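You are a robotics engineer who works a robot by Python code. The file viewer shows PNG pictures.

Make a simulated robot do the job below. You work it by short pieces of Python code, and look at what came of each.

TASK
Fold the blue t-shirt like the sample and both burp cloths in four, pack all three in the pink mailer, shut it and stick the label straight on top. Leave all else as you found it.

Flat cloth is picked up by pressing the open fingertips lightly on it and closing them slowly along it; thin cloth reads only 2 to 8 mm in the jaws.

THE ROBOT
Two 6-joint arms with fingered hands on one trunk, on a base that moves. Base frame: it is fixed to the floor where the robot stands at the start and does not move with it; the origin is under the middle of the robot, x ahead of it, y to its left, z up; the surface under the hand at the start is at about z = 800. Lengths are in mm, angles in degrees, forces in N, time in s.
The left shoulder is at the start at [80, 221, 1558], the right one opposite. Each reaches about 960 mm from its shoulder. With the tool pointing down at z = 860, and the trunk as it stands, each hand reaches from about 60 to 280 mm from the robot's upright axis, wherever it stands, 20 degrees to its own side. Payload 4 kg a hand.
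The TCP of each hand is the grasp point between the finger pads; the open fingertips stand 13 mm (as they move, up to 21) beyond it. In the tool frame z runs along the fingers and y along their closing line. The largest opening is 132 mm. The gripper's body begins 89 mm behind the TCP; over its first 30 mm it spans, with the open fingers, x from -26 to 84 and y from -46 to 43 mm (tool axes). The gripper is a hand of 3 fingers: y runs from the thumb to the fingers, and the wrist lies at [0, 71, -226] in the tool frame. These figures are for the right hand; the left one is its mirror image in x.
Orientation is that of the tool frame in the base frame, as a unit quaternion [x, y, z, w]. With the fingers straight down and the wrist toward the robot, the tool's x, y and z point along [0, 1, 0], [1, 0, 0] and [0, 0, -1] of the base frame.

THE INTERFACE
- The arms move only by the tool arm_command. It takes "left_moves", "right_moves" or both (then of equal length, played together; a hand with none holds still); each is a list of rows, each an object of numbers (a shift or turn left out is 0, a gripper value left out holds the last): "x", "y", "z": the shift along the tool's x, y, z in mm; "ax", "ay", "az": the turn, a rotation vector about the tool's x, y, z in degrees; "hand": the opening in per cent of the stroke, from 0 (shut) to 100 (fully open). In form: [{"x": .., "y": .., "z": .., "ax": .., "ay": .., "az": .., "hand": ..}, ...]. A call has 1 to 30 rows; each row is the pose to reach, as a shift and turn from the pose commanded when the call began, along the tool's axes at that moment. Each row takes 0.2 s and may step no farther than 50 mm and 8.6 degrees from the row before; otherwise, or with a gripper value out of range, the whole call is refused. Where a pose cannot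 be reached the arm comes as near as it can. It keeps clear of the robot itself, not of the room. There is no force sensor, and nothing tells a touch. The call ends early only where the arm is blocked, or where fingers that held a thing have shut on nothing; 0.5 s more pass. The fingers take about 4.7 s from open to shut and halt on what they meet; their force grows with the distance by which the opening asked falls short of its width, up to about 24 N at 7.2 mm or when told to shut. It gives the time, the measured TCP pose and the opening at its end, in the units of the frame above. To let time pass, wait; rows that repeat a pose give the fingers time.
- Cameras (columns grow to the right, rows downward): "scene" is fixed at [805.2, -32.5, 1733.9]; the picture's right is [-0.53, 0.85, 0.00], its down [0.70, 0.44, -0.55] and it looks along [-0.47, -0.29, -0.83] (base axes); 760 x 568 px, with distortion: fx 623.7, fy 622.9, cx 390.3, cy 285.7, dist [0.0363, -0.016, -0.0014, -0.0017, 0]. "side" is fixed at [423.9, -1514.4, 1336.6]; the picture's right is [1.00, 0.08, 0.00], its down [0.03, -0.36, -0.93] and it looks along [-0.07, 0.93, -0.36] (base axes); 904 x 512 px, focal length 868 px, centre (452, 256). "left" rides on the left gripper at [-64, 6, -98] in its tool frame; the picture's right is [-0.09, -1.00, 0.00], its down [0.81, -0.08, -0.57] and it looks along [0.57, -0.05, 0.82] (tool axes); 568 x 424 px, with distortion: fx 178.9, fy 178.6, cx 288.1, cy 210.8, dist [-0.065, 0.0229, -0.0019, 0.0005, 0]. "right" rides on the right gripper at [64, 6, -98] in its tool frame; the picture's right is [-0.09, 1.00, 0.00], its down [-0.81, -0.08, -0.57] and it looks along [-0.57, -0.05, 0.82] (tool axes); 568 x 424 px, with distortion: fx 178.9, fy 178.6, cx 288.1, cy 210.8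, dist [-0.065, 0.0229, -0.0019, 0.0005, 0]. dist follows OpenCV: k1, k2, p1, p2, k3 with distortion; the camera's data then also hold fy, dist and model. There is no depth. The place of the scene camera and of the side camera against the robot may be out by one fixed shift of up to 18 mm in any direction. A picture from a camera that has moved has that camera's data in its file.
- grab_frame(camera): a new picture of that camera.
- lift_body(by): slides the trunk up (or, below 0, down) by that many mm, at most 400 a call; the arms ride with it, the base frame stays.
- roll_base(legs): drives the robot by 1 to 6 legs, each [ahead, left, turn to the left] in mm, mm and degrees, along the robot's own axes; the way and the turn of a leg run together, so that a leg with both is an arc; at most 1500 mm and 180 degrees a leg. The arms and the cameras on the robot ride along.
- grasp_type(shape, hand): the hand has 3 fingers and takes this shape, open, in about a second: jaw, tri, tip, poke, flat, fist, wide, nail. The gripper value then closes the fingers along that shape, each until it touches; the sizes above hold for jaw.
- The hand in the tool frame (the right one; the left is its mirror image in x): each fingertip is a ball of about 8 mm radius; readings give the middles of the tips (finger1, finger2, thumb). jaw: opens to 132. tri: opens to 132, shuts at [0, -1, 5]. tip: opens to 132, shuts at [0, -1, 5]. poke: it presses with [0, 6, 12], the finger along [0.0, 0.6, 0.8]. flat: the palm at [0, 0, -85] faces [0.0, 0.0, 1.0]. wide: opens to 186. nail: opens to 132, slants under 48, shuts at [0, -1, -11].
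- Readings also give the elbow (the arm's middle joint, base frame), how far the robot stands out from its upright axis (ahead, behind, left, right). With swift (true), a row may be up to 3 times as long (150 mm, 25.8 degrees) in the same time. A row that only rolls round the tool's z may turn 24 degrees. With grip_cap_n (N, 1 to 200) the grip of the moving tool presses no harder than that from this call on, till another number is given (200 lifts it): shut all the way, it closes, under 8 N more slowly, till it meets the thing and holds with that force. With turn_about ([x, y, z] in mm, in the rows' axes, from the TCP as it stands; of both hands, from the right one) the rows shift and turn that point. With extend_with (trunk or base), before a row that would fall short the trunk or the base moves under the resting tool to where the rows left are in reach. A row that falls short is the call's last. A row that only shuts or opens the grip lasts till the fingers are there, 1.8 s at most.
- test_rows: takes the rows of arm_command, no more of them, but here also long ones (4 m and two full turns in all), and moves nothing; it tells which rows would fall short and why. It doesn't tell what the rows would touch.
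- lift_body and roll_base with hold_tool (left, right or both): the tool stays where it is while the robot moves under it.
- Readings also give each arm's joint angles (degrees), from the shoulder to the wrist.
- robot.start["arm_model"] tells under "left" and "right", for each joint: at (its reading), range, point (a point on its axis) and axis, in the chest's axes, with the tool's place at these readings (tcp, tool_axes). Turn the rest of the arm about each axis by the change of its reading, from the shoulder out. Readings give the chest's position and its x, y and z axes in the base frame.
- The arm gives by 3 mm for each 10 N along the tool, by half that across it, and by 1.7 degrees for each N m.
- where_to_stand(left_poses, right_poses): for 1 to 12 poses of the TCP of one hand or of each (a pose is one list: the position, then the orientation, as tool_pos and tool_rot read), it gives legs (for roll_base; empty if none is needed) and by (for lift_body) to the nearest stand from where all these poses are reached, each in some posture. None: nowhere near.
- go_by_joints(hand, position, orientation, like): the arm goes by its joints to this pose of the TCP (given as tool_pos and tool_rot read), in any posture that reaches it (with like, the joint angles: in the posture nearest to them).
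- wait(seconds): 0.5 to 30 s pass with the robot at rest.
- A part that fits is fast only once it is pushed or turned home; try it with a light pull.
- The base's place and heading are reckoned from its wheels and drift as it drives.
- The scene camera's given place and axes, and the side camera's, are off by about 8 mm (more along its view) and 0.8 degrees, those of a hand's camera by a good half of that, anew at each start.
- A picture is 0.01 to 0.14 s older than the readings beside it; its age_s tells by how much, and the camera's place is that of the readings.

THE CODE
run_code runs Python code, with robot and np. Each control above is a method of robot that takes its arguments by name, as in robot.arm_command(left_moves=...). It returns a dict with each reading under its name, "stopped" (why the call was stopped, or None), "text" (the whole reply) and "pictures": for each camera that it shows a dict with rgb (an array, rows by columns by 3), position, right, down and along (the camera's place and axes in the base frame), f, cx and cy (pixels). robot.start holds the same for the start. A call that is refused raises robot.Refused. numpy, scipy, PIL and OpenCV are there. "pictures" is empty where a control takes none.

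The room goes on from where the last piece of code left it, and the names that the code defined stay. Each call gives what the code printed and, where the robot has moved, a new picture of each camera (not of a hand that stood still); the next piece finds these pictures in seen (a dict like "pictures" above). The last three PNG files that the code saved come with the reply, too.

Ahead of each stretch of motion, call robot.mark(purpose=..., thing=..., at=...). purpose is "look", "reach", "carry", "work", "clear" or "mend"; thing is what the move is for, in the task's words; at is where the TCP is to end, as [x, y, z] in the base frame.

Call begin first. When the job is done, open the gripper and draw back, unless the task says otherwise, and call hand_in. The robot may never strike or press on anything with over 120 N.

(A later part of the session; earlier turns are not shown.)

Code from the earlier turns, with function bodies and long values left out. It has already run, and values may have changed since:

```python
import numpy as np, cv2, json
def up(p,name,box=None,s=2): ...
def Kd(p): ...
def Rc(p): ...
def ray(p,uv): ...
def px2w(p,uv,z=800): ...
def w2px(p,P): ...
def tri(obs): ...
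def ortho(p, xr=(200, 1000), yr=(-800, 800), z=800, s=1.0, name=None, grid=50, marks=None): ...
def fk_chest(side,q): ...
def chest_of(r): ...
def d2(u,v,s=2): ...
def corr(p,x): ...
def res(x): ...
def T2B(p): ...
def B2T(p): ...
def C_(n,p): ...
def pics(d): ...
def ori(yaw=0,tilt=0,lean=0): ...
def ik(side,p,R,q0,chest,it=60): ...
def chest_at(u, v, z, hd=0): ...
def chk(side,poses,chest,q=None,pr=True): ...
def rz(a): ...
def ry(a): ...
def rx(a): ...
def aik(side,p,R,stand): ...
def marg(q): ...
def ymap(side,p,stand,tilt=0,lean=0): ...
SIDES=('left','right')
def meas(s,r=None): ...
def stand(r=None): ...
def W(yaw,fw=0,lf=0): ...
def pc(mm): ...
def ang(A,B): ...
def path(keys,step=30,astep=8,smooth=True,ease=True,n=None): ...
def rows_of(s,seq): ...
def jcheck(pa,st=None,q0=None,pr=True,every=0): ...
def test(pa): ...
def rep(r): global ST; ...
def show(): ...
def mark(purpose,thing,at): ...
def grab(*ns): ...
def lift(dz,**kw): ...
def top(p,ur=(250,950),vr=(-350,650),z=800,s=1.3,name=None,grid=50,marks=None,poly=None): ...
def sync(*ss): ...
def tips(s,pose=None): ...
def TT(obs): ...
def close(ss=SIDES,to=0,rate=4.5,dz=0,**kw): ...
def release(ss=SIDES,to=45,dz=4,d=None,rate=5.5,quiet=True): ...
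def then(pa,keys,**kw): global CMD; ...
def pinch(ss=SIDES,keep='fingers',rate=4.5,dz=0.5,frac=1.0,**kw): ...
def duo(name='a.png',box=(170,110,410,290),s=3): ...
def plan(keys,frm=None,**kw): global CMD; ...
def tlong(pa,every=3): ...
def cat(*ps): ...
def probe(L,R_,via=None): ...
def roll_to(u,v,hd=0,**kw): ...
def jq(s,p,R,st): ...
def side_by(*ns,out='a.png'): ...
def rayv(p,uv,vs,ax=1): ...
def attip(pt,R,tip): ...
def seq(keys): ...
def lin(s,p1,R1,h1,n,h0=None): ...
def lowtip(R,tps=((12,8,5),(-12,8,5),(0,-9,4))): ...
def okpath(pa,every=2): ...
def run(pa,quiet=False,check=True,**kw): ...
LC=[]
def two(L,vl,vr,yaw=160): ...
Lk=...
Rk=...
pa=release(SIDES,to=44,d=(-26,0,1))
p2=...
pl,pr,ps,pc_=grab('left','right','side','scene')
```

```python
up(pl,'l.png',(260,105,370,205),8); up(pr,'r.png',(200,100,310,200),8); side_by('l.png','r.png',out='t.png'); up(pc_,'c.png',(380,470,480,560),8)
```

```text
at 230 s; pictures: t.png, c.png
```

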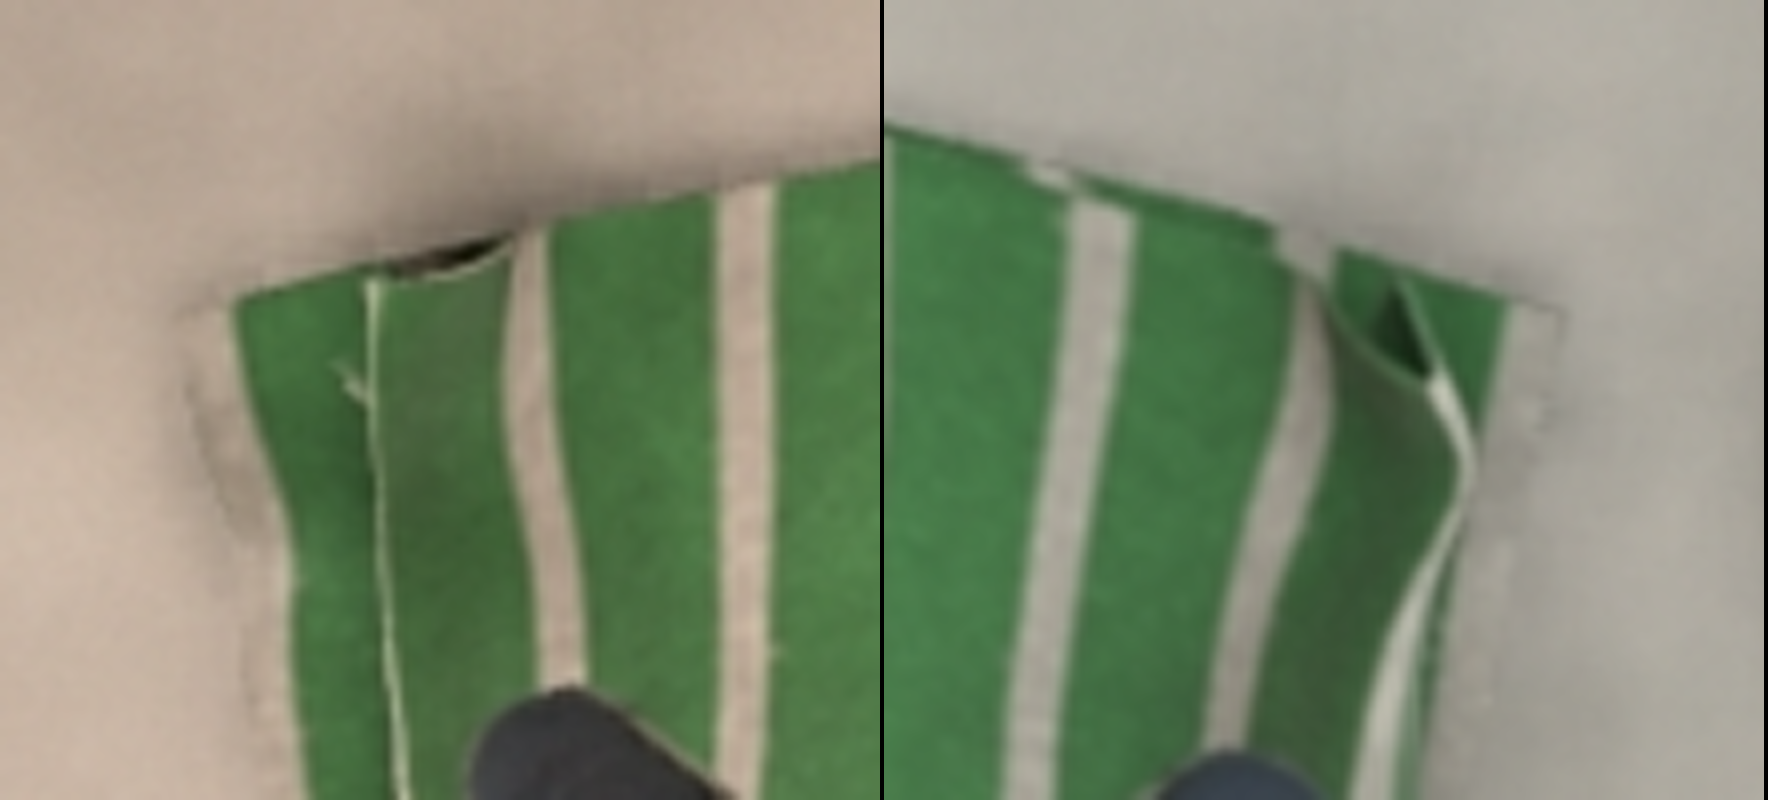

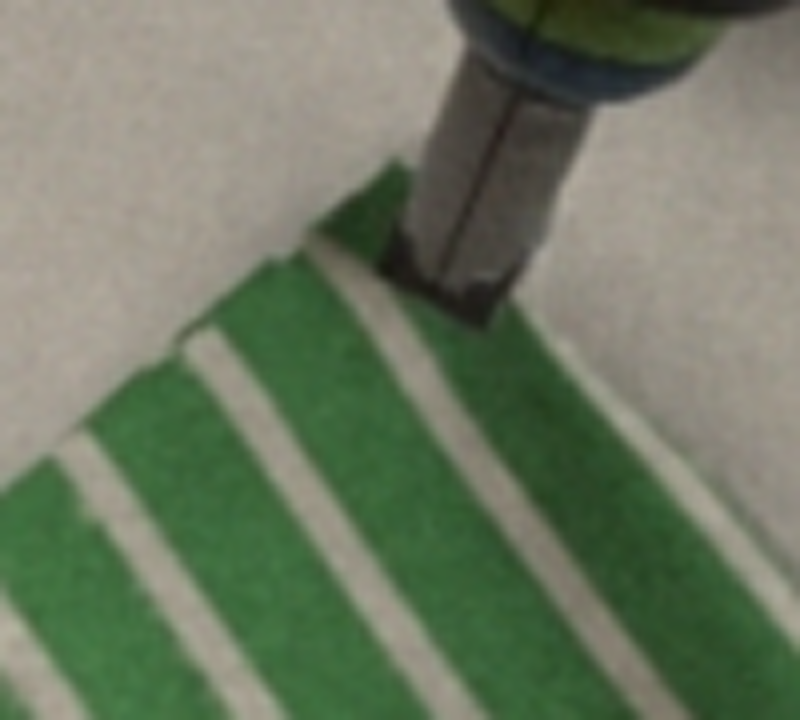

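```python
s0=stand()
for ch in (1478,1420):
  st=(s0[0],s0[1],ch,s0[3])
  for y in (86,95,105):
    print(ch,'L',y,[jq('left',np.array(p,float),W(y,12),st) for p in ((597,192,812),(597,192,990),(585,15,820))])
  for y in (-94,-100,-110):
    print(ch,'R',y,[jq('right',np.array(p,float),W(y,0),st) for p in ((692,185,812),(692,185,990),(680,8,820))])
print(probe([((597,192,850),W(90,12),40),((597,192,812),W(90,12),40),((597,192,990),W(90,12),0),((585,15,822),W(90,12),0)],[((692,185,850),W(-96,0),40),((692,185,812),W(-96,0),40),((692,185,990),W(-96,0),0),((680,8,822),W(-96,0),0)]))
```

```text
1478 L 86 [(array([-21.,  19.,  59.,  39., -61.,  88.]), 60), (array([-21.,  18.,  91.,  34., -86., 107.]), 164), (array([-38.,  40.,  26.,  41., -41.,  94.]), 5)]
1478 L 95 [(array([-22.,  18.,  62.,  39., -56.,  96.]), 66), (array([-22.,  17.,  93.,  32., -81., 115.]), 171), (array([-39.,  37.,  32.,  37., -37., 106.]), 11)]
1478 L 105 [(array([-22.,  16.,  64.,  37., -49., 106.]), 72), (array([-22.,  15.,  95.,  28., -75., 124.]), 179), (array([-40.,  34.,  36.,  31., -32., 120.]), 15)]
1478 R -94 [('far', -23), (array([-11.,  37.,  62.,  38., -87., 107.]), 66), ('far', -2)]
1478 R -100 [('far', -18), (array([-11.,  35.,  64.,  37., -84., 113.]), 73), (array([  6.,  41.,  25.,  43., -69.,  77.]), 4)]
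1478 R -110 [('far', -9), (array([-12.,  33.,  68.,  34., -79., 122.]), 83), (array([  6.,  36.,  35.,  43., -66.,  88.]), 14)]
1420 L 86 [(array([-21.,  17.,  72.,  36., -70.,  96.]), 97), (array([-21.,  21.,  97.,  34., -94., 112.]), 189), (array([-38.,  32.,  50.,  32., -54., 107.]), 39)]
1420 L 95 [(array([-22.,  15.,  74.,  35., -64., 104.]), 104), (array([-22.,  19.,  99.,  31., -88., 120.]), 197), (array([-39.,  30.,  53.,  29., -49., 117.]), 45)]
1420 L 105 [(array([-22.,  14.,  76.,  32., -58., 113.]), 110), (array([-22.,  18., 101.,  27., -83., 128.]), 206), (array([-40.,  29.,  55.,  23., -44., 130.]), 50)]
1420 R -94 [(array([-11.,  43.,  31.,  42., -68.,  91.]), 10), (array([-11.,  38.,  69.,  38., -94., 113.]), 87), (array([  6.,  35.,  46.,  40., -84.,  83.]), 31)]
1420 R -100 [(array([-11.,  40.,  36.,  41., -65.,  97.]), 16), (array([-11.,  37.,  71.,  37., -91., 118.]), 94), (array([  6.,  33.,  49.,  40., -82.,  88.]), 38)]
1420 R -110 [(array([-12.,  36.,  42.,  38., -61., 108.]), 25), (array([-12.,  35.,  75.,  33., -86., 127.]), 104), (array([  6.,  30.,  54.,  40., -77.,  98.]), 48)]
right row 2  the arm is stretched 32.0 mm and 0.0 degrees
at 230 s; pictures: scene, side
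```

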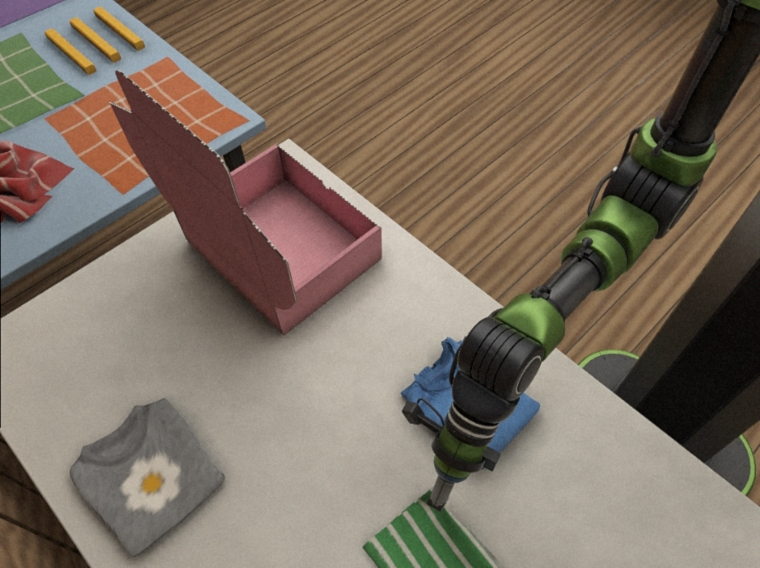

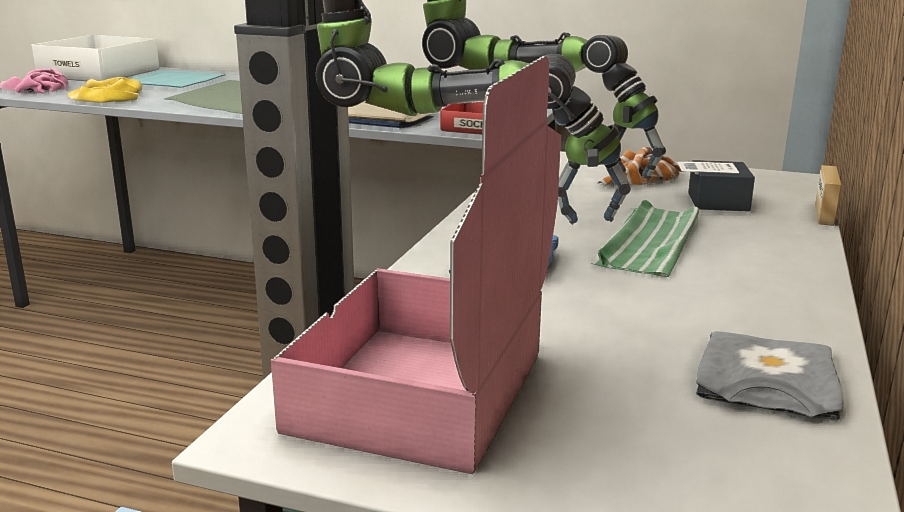

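```python
mark('reach','green burp cloth',[594,191,850])
RL=W(90,12); RR=W(-95,-7)
st=(s0[0],s0[1],1378,s0[3])
print([jq('right',np.array(p,float),RR,st) for p in ((695,184,812),(695,184,995),(683,8,820))],[jq('left',np.array(p,float),RL,st) for p in ((594,191,812),(594,191,995),(582,15,820))])
lift(-100,hold_tool='both')
pa=path({'left':[((578,270,880),W(120,8),pc(50)),((594,191,848),RL,pc(52))],'right':[((665,95,885),W(-125,-3),pc(50)),((695,184,848),RR,pc(52))]},step=28)
jcheck(pa); run(pa)
pl,pr,ps,pc_=grab('left','right','side','scene')
top(pl,(500,800),(-30,410),803,1.7,'tl.png'); top(pr,(500,800),(-30,410),803,1.7,'tr.png'); side_by('tl.png','tr.png',out='t.png')
```

```text
[(array([-11.,  49.,  27.,  41., -74.,  97.]), 6), (array([ -11.,   45.,   64.,   40., -100.,  119.]), 73), (array([  6.,  40.,  44.,  39., -91.,  90.]), 27)] [(array([-21.,  16.,  81.,  34., -73., 104.]), 128), (array([-21.,  23., 102.,  33., -97., 120.]), 212), (array([-39.,  29.,  62.,  28., -59., 117.]), 66)]
t 232.1 stopped None stand [1.6700e+01 2.1630e+02 1.3804e+03 2.0000e-01]
left [580.1 344.8 886. ] err [ 0.1 -0.2  1. ] 0.4deg w 43.4 [[-11.2, 29.8, 4.6], [11.4, 29.8, 5.3], [-0.4, -31.1, 3.4]] [-10.   6. 106.   6. -71. 172.]
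right [552.   40.2 886. ] err [0.  0.2 1. ] 0.2deg w 43.4 [[11.1, 29.8, 6.4], [-12.1, 29.7, 6.0], [-0.1, -31.7, 3.6]] [ -4.   1. 112.   8. -73. 168.]
left 11 rows; reach margin 146 joint margin 4 (row 0) max jump 7 end [-21.  16.  87.  34. -78. 107.]
right 11 rows; reach margin 21 joint margin 8 (row 0) max jump 11 end [-11.  45.  40.  40. -81. 103.]
t 234.9 stopped None stand [1.6700e+01 2.1630e+02 1.3805e+03 2.0000e-01]
left [593.1 190.7 848.7] err [-0.9 -0.3  0.7] 0.5deg w 51.1 [[-12.0, 33.7, 4.8], [12.1, 34.3, 4.9], [0.3, -34.6, 4.0]] [-22.  15.  88.  33. -78. 107.]
right [695.5 184.2 847.6] err [ 0.5  0.2 -0.4] 0.4deg w 50.8 [[12.2, 34.2, 5.6], [-12.4, 33.4, 5.9], [-0.3, -33.8, 4.0]] [-11.  43.  43.  40. -82. 104.]
at 235 s; pictures: scene, right, left, side, t.png
```

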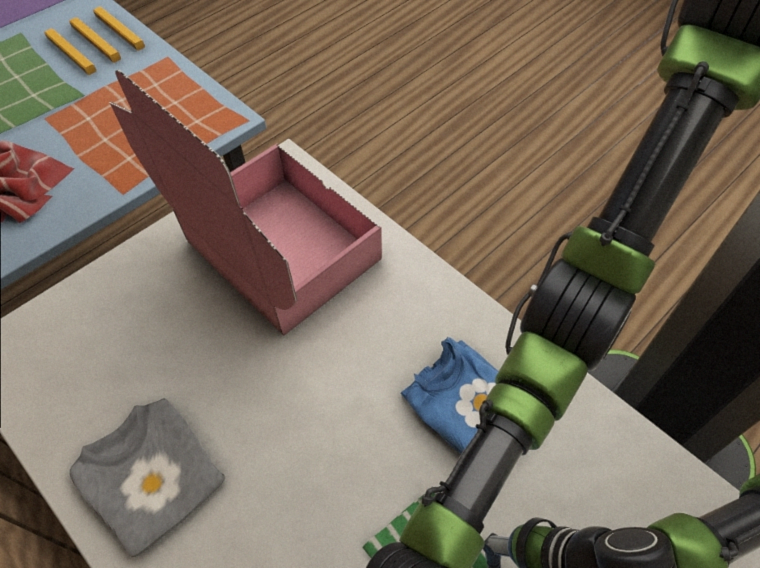

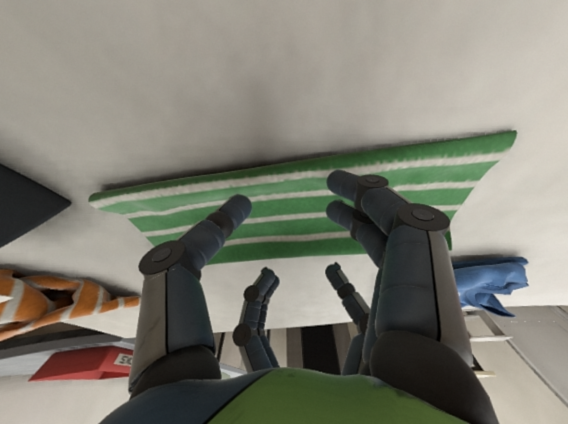

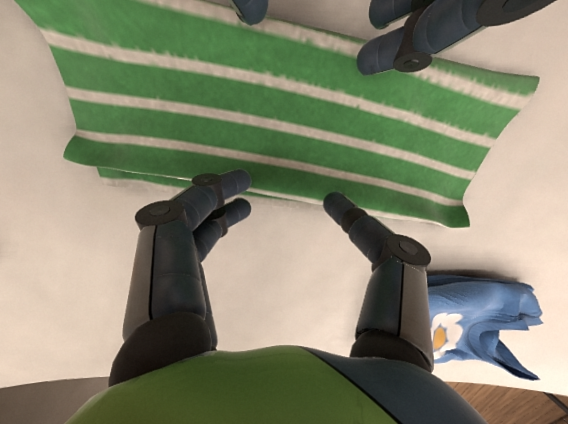

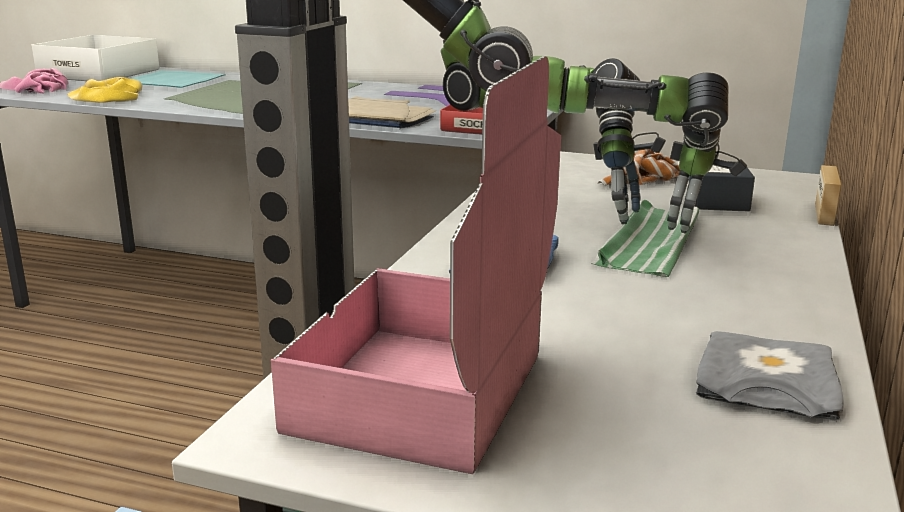

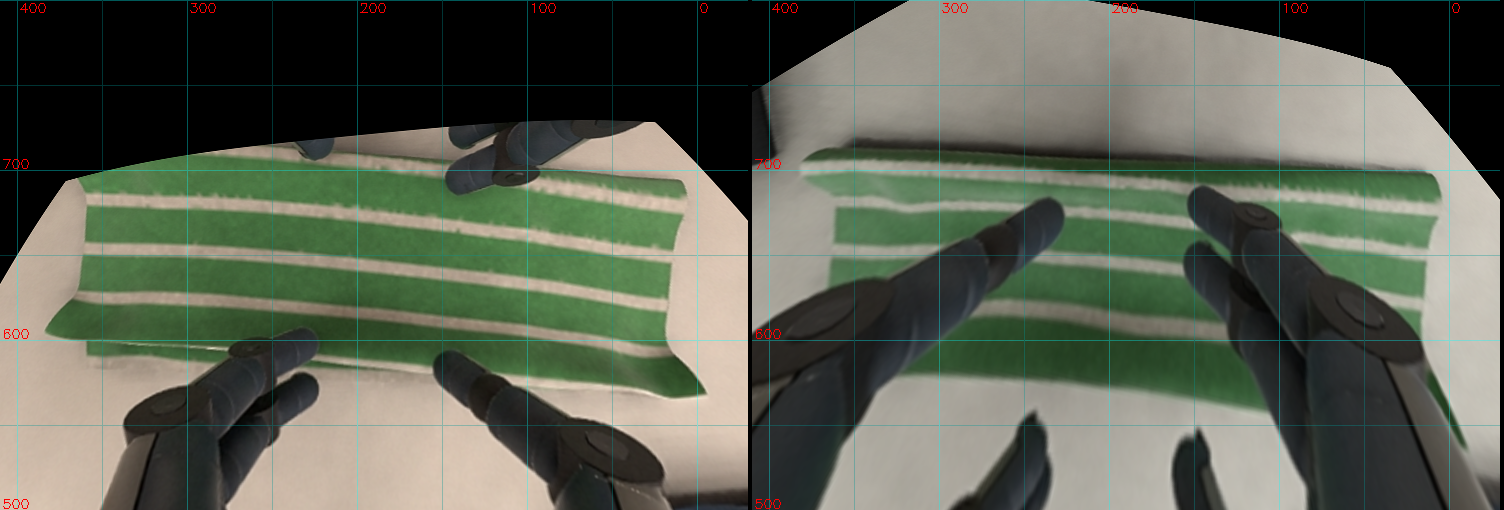

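```python
mark('reach','green burp cloth',[599,191,812])
RL=W(87,10); RR=W(-95,-2)
pa=path({'left':[((599,191,830),RL,None),((599,191,812.5),None,None)],'right':[((692,183.5,830),RR,None),((692,183.5,812),None,None)]},step=16)
run(pa)
mark('work','green burp cloth',[599,191,813])
pinch(SIDES,keep=None)
pl,pr=grab('left','right'); duo('a.png',box=(150,110,430,330),s=3)
```

```text
t 236.1 stopped None stand [1.6700e+01 2.1640e+02 1.3809e+03 2.0000e-01]
left [599.  190.5 817.2] err [ 0.  -0.5  4.7] 0.5deg w 51.8 [[-12.0, 33.7, 4.8], [12.1, 34.3, 4.9], [0.3, -34.6, 4.0]] [-21.  18.  79.  35. -77. 102.]
right [691.9 183.2 815.4] err [-0.1 -0.3  3.4] 0.3deg w 50.5 [[11.9, 33.0, 5.4], [-12.0, 32.9, 6.1], [-0.3, -33.8, 4.0]] [-11.  39.  45.  40. -76. 100.]
t 240.2 stopped None stand [1.6700e+01 2.1630e+02 1.3806e+03 2.0000e-01]
left [600.5 191.  815.7] err [1.5 0.  2.7] 0.3deg w 13.3 [[-12.3, 7.4, 3.0], [11.8, 10.8, 3.0], [0.1, -7.2, -1.2]] [-21.  18.  79.  35. -77. 102.]
right [692.2 183.3 813.1] err [ 0.2 -0.2  0.6] 0.4deg w 12.4 [[11.6, 9.7, 3.0], [-12.1, 10.1, 3.1], [-0.4, -8.3, 0.4]] [-11.  39.  44.  40. -76. 100.]
at 240 s; pictures: scene, right, left, side, a.png
```

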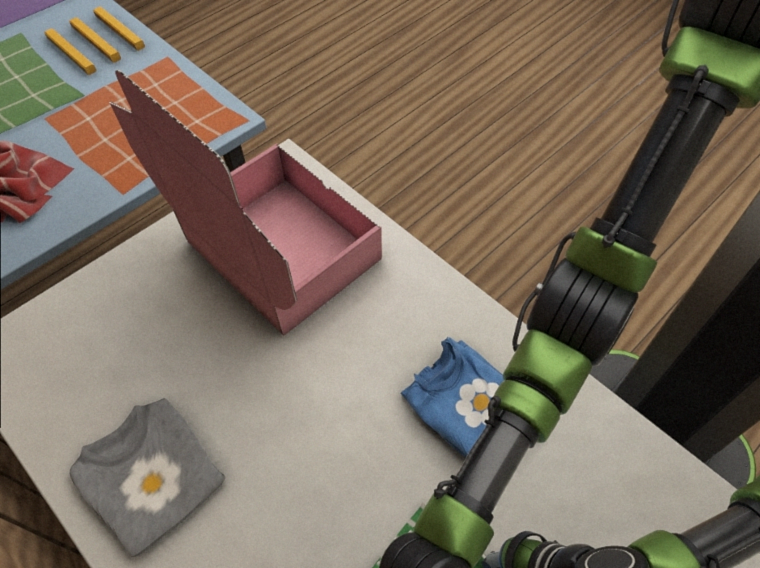

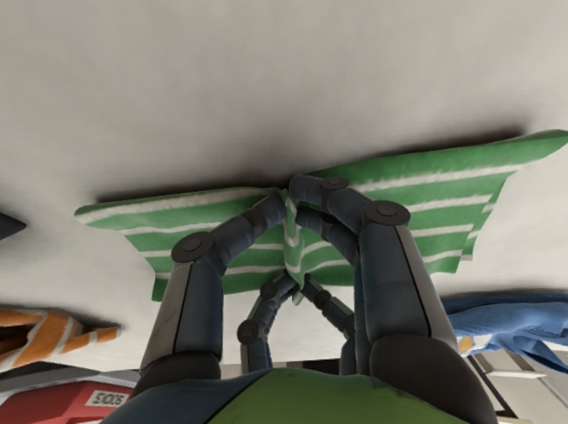

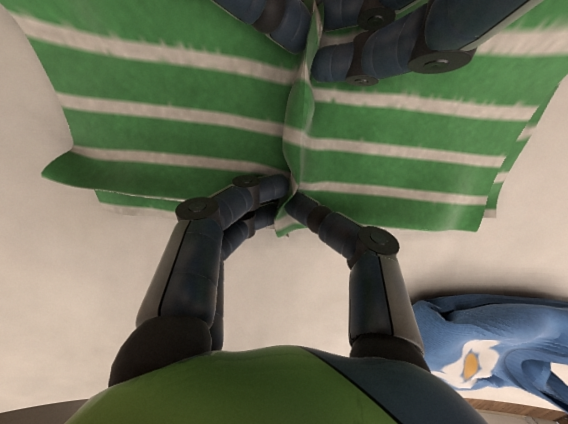

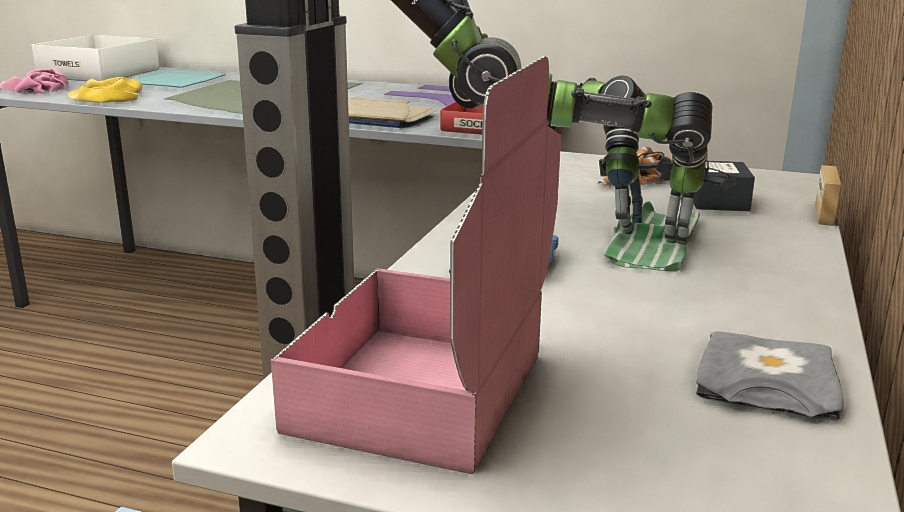

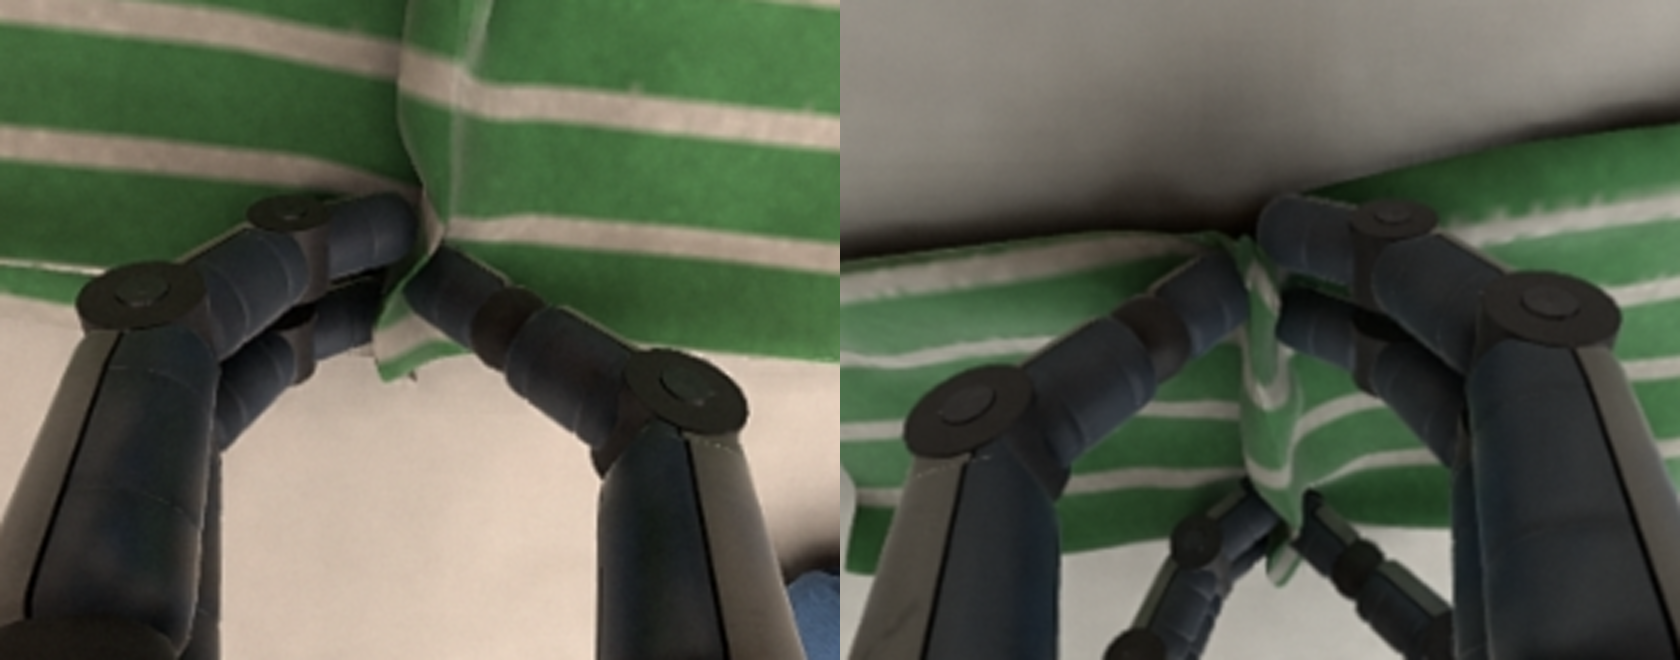

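```python
mark('work','green burp cloth',[599,191,985])
pa=path({'left':[((599,191,835),None,None),((599,191,985),None,None)],'right':[((692,183.5,835),None,None),((692,183.5,985),None,None)]},step=20)
run(pa)
pl,pr,ps=grab('left','right','side'); duo('a.png',box=(150,60,430,330),s=3); up(ps,'s.png',(570,100,770,290),4)
```

```text
t 242.9 stopped None stand [1.6700e+01 2.1630e+02 1.3805e+03 2.0000e-01]
left [598.9 190.5 985.8] err [-0.1 -0.5  0.8] 0.1deg w 10.8 [[-12.2, 7.5, 2.8], [12.2, 10.0, 2.8], [0.3, -6.6, -0.1]] [-21.  24.  99.  35. -98. 117.]
right [692.1 183.1 984.9] err [ 0.1 -0.4 -0.1] 0.3deg w 12.4 [[11.6, 8.3, 3.0], [-12.1, 10.1, 3.1], [-0.4, -8.3, 0.4]] [-11.  40.  72.  39. -98. 118.]
at 245 s; pictures: scene, right, left, side, a.png, s.png
```

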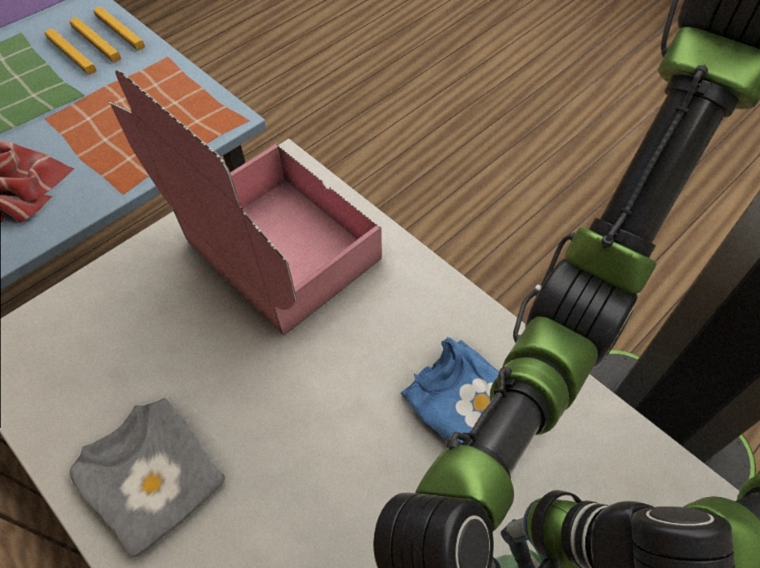

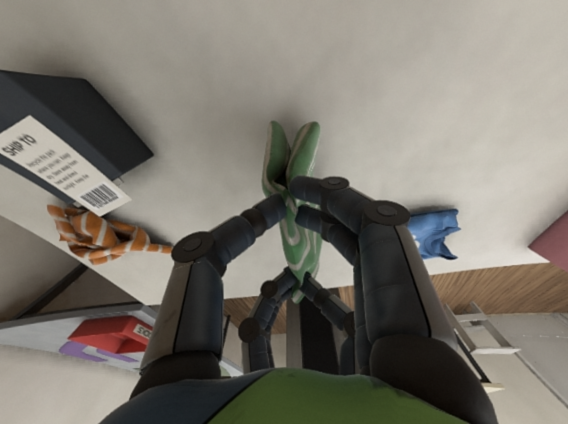

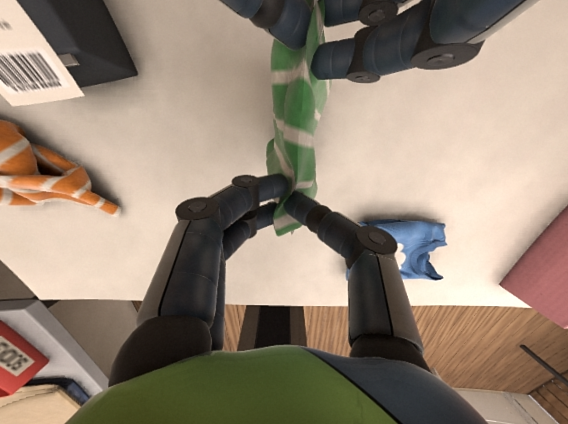

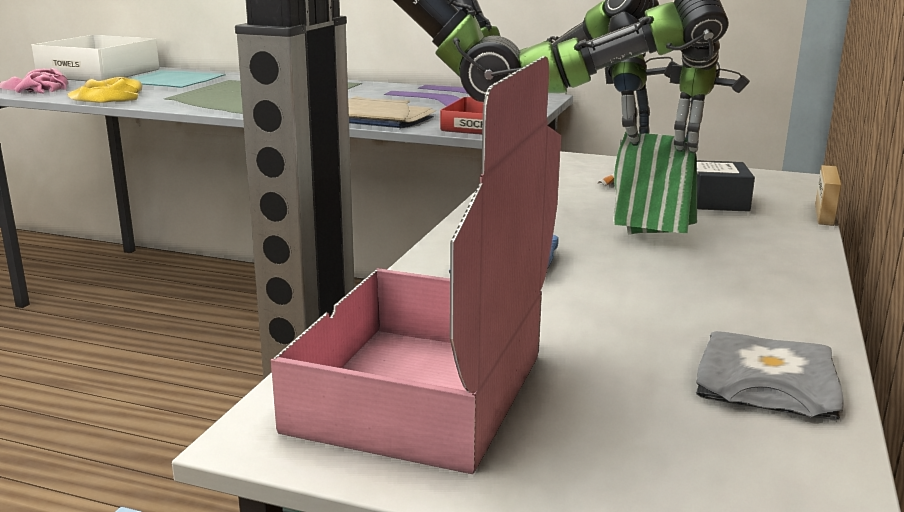

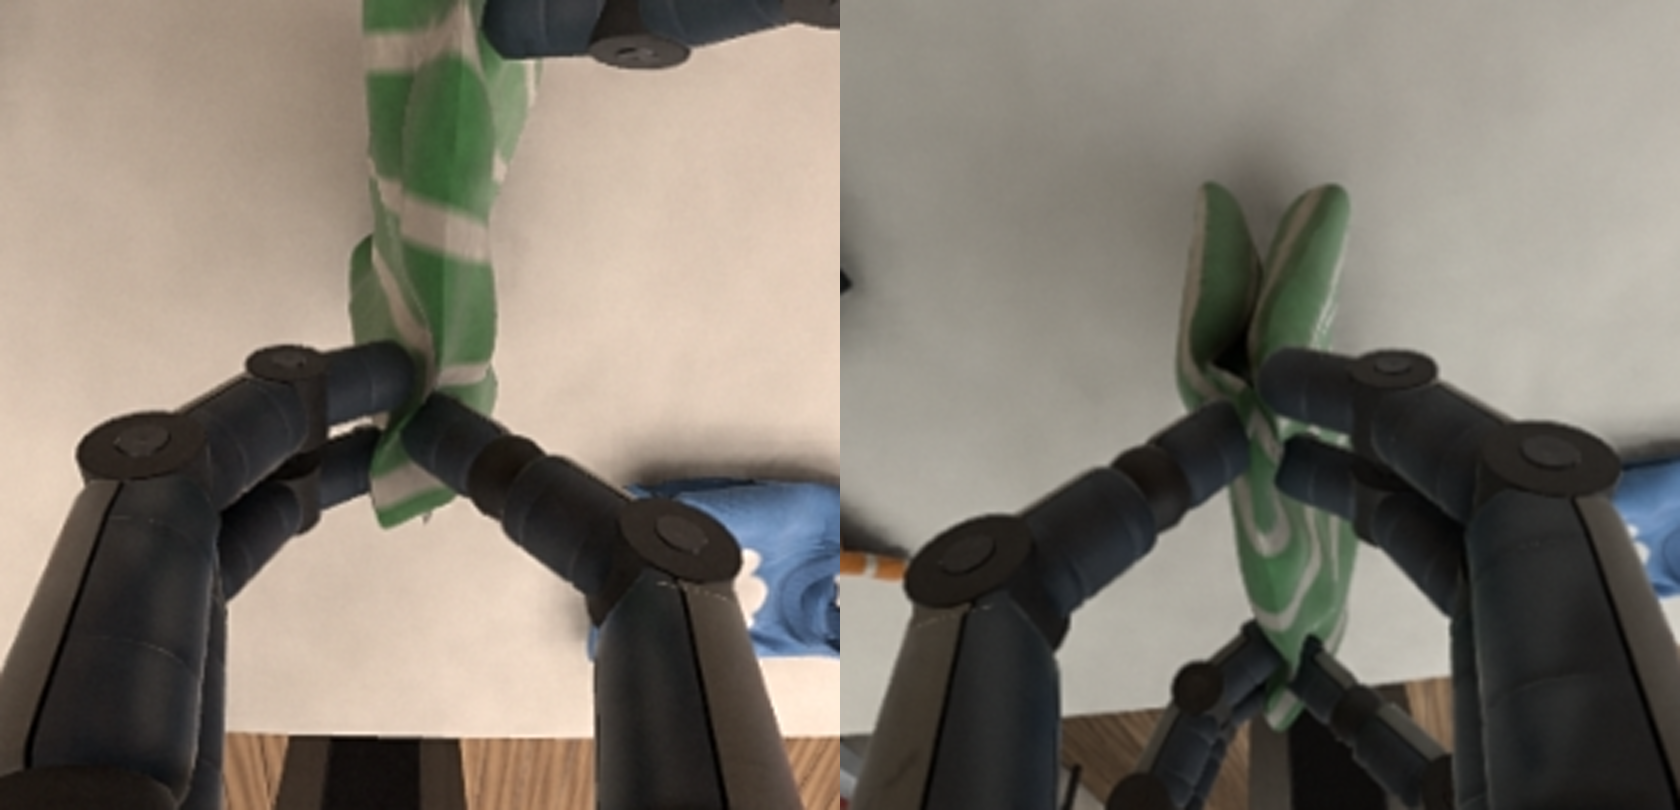

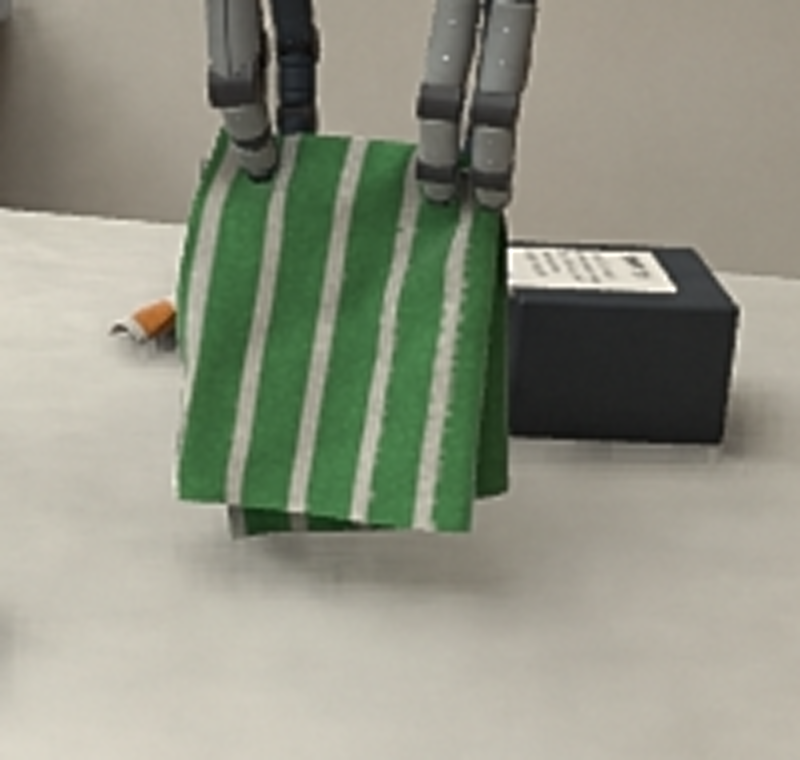

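```python
mark('work','green burp cloth',[596,22,829])
def k2(v,z,lf): return (((596,v+1,z),W(90,10,lf),None),((689,v-1,z),W(-92,0,lf),None))
K=[k2(170,962,4),k2(125,915,12),k2(60,852,24),k2(20,829,28)]
pa=path({'left':[k[0] for k in K],'right':[k[1] for k in K]},step=18)
jcheck(pa); run(pa)
pl,pr,ps,pc_=grab('left','right','side','scene'); duo('a.png',box=(60,40,500,330),s=2); up(ps,'s.png',(570,150,770,300),4)
```

```text
left 14 rows; reach margin -3 joint margin 19 (row 0) max jump 15 end [-45.  51.  27.   3. -62. 130.]
right 14 rows; reach margin 3 joint margin 18 (row 0) max jump 9 end [ 14.  46.  23.  65. -93.  67.]
t 248.9 stopped None stand [1.6700e+01 2.1630e+02 1.3775e+03 2.0000e-01]
left [597.   18.6 828.4] err [ 1.  -2.4 -0.6] 0.2deg w 10.5 [[-12.2, 7.5, 2.8], [12.2, 10.0, 2.8], [0.3, -6.6, -0.1]] [-46.  56.  15.   2. -57. 131.]
right [689.8  17.5 827.8] err [ 0.8 -1.5 -1.2] 0.3deg w 11.5 [[11.6, 8.3, 3.0], [-11.5, 9.7, 3.1], [-0.4, -8.3, 0.4]] [ 14.  44.  29.  65. -95.  70.]
at 249 s; pictures: scene, right, left, side, a.png, s.png
```

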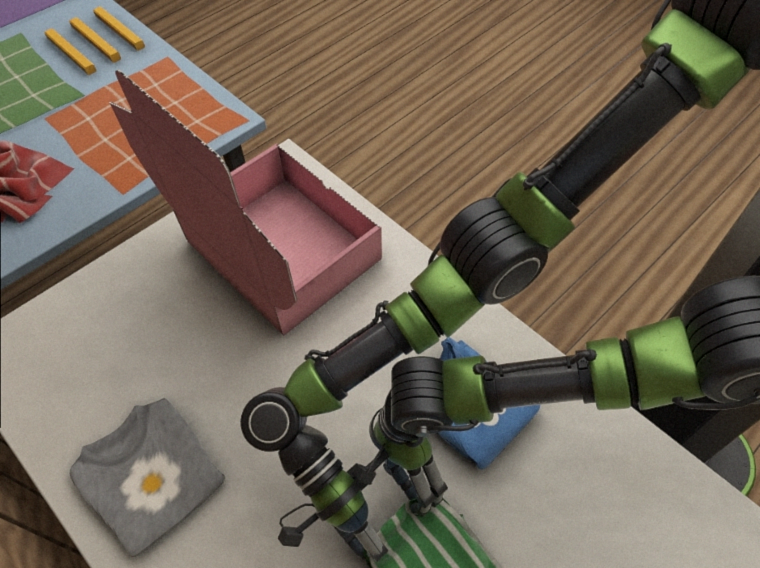

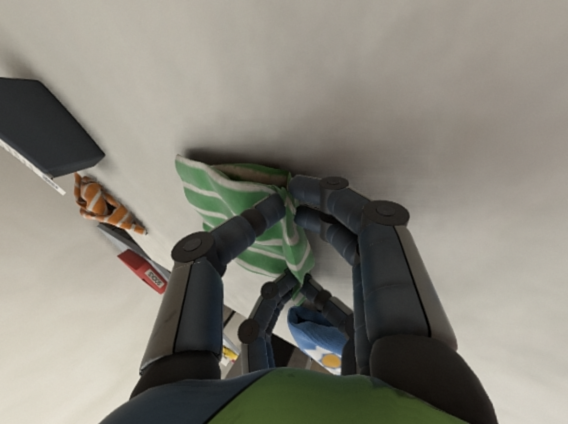

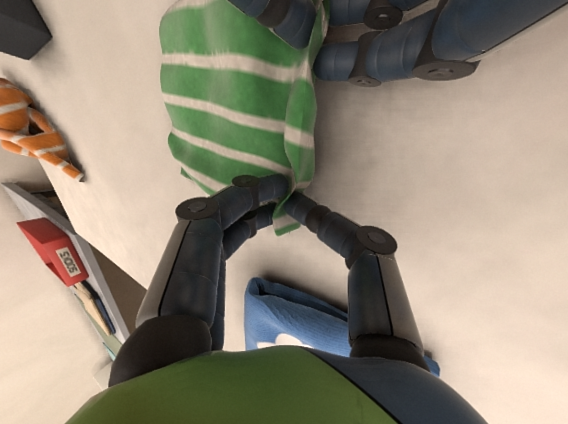

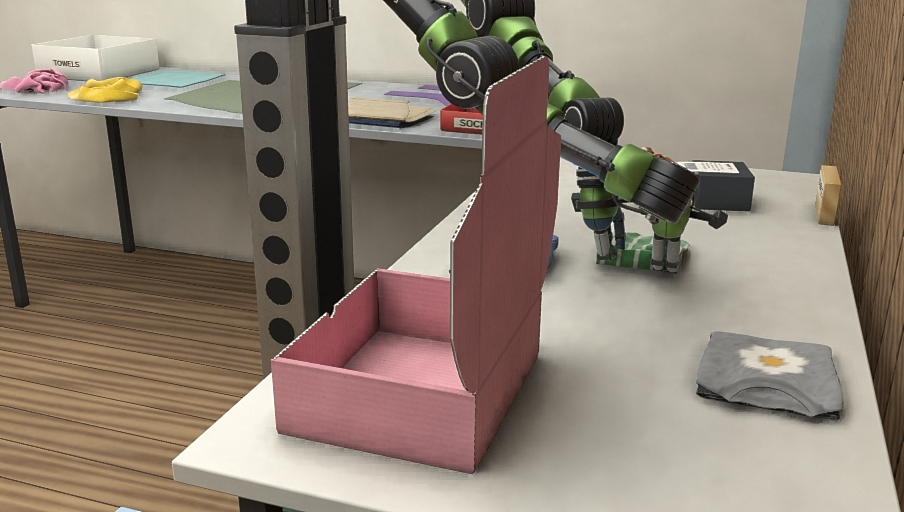

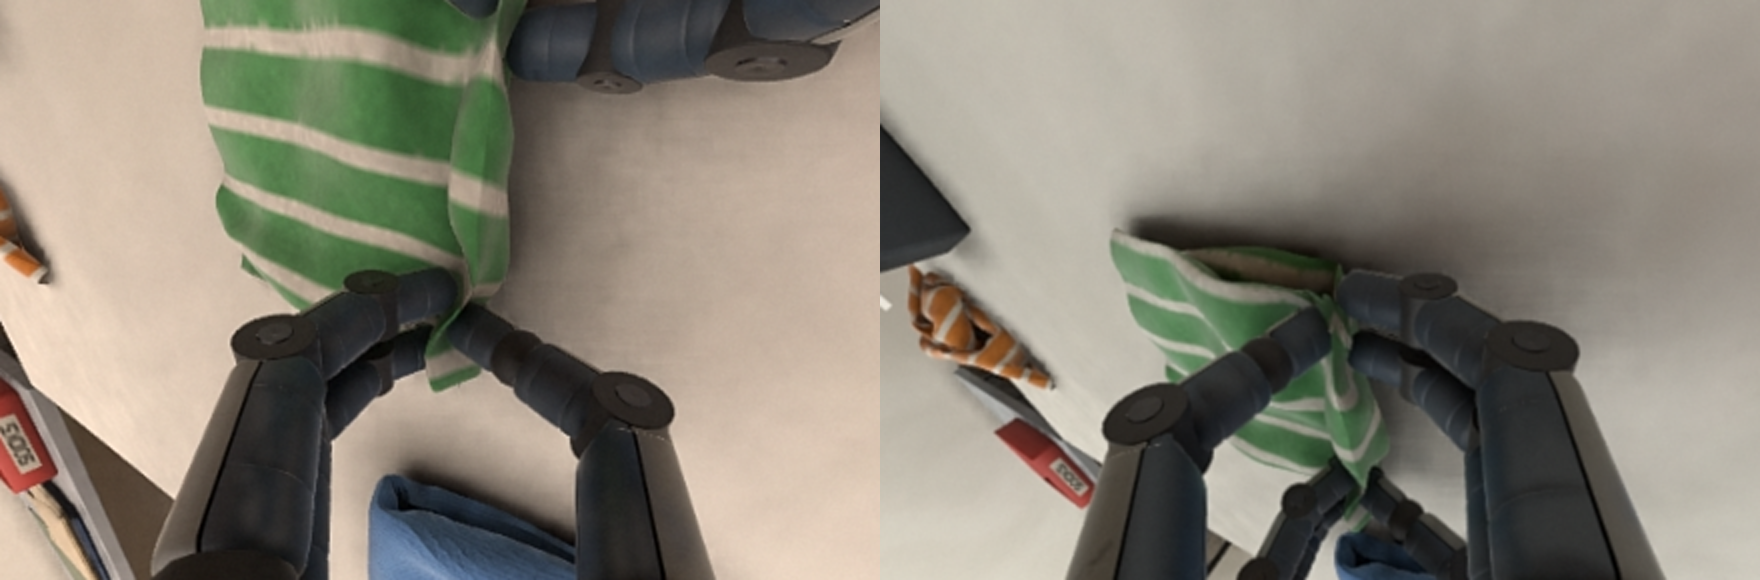

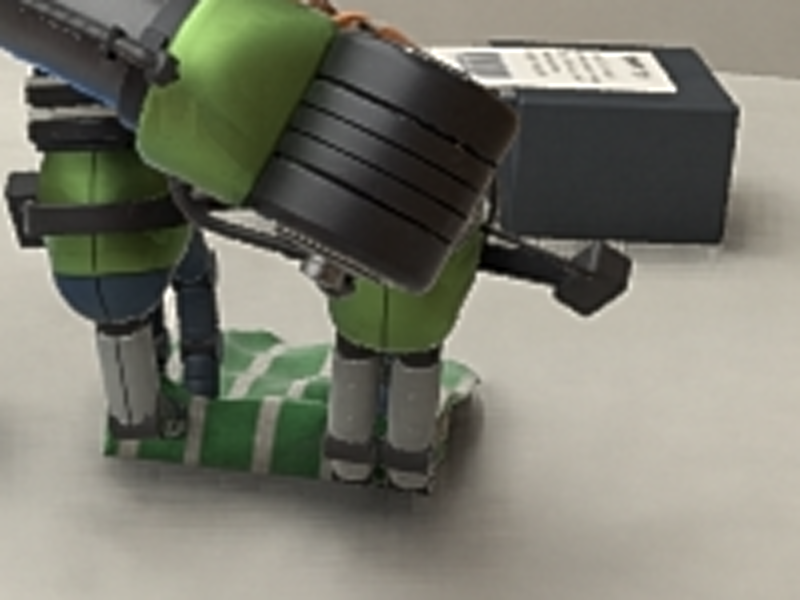

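```python
mark('clear','green burp cloth',[560,200,960])
pa=release(SIDES,to=36,d=(0,-5,8))
p2=plan({'left':[((596,8,868),W(90,10,22),None),((575,90,935),W(105,12,8),None),((545,230,960),W(130,12,0),None)],
         'right':[((689,2,868),W(-92,0,22),None),((680,-5,935),W(-105,4,10),None),((640,10,960),W(-130,10,0),None)]},frm=pa,step=28)
pa=cat(pa,p2); jcheck(pa); run(pa)
pl,pr,ps,pc_=grab('left','right','side','scene')
top(pl,(500,800),(-50,270),808,2,'tl.png'); top(pr,(500,800),(-50,270),808,2,'tr.png'); side_by('tl.png','tr.png',out='t.png'); up(ps,'s.png',(570,190,730,300),6)
```

```text
left 20 rows; reach margin -2 joint margin 19 (row 19) max jump 16 end [-23.   7. 117.  14. -78. 153.]
right 20 rows; reach margin 5 joint margin 17 (row 9) max jump 11 end [  5.  17. 104.  33. -86. 130.]
t 253.5 stopped None stand [1.6700e+01 2.1630e+02 1.3775e+03 2.0000e-01]
left [544.1 230.1 960.4] err [-0.9  0.1  0.4] 0.3deg w 36.3 [[-11.7, 26.4, 5.2], [12.2, 25.7, 5.4], [0.2, -27.7, 3.0]] [-24.   6. 118.  14. -78. 153.]
right [640.3   9.1 959.9] err [ 0.3 -0.9 -0.1] 0.1deg w 36.6 [[12.4, 25.9, 5.5], [-11.8, 26.3, 4.5], [0.3, -27.2, 3.6]] [  5.  17. 105.  33. -86. 130.]
at 253 s; pictures: scene, right, left, side, t.png, s.png
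```

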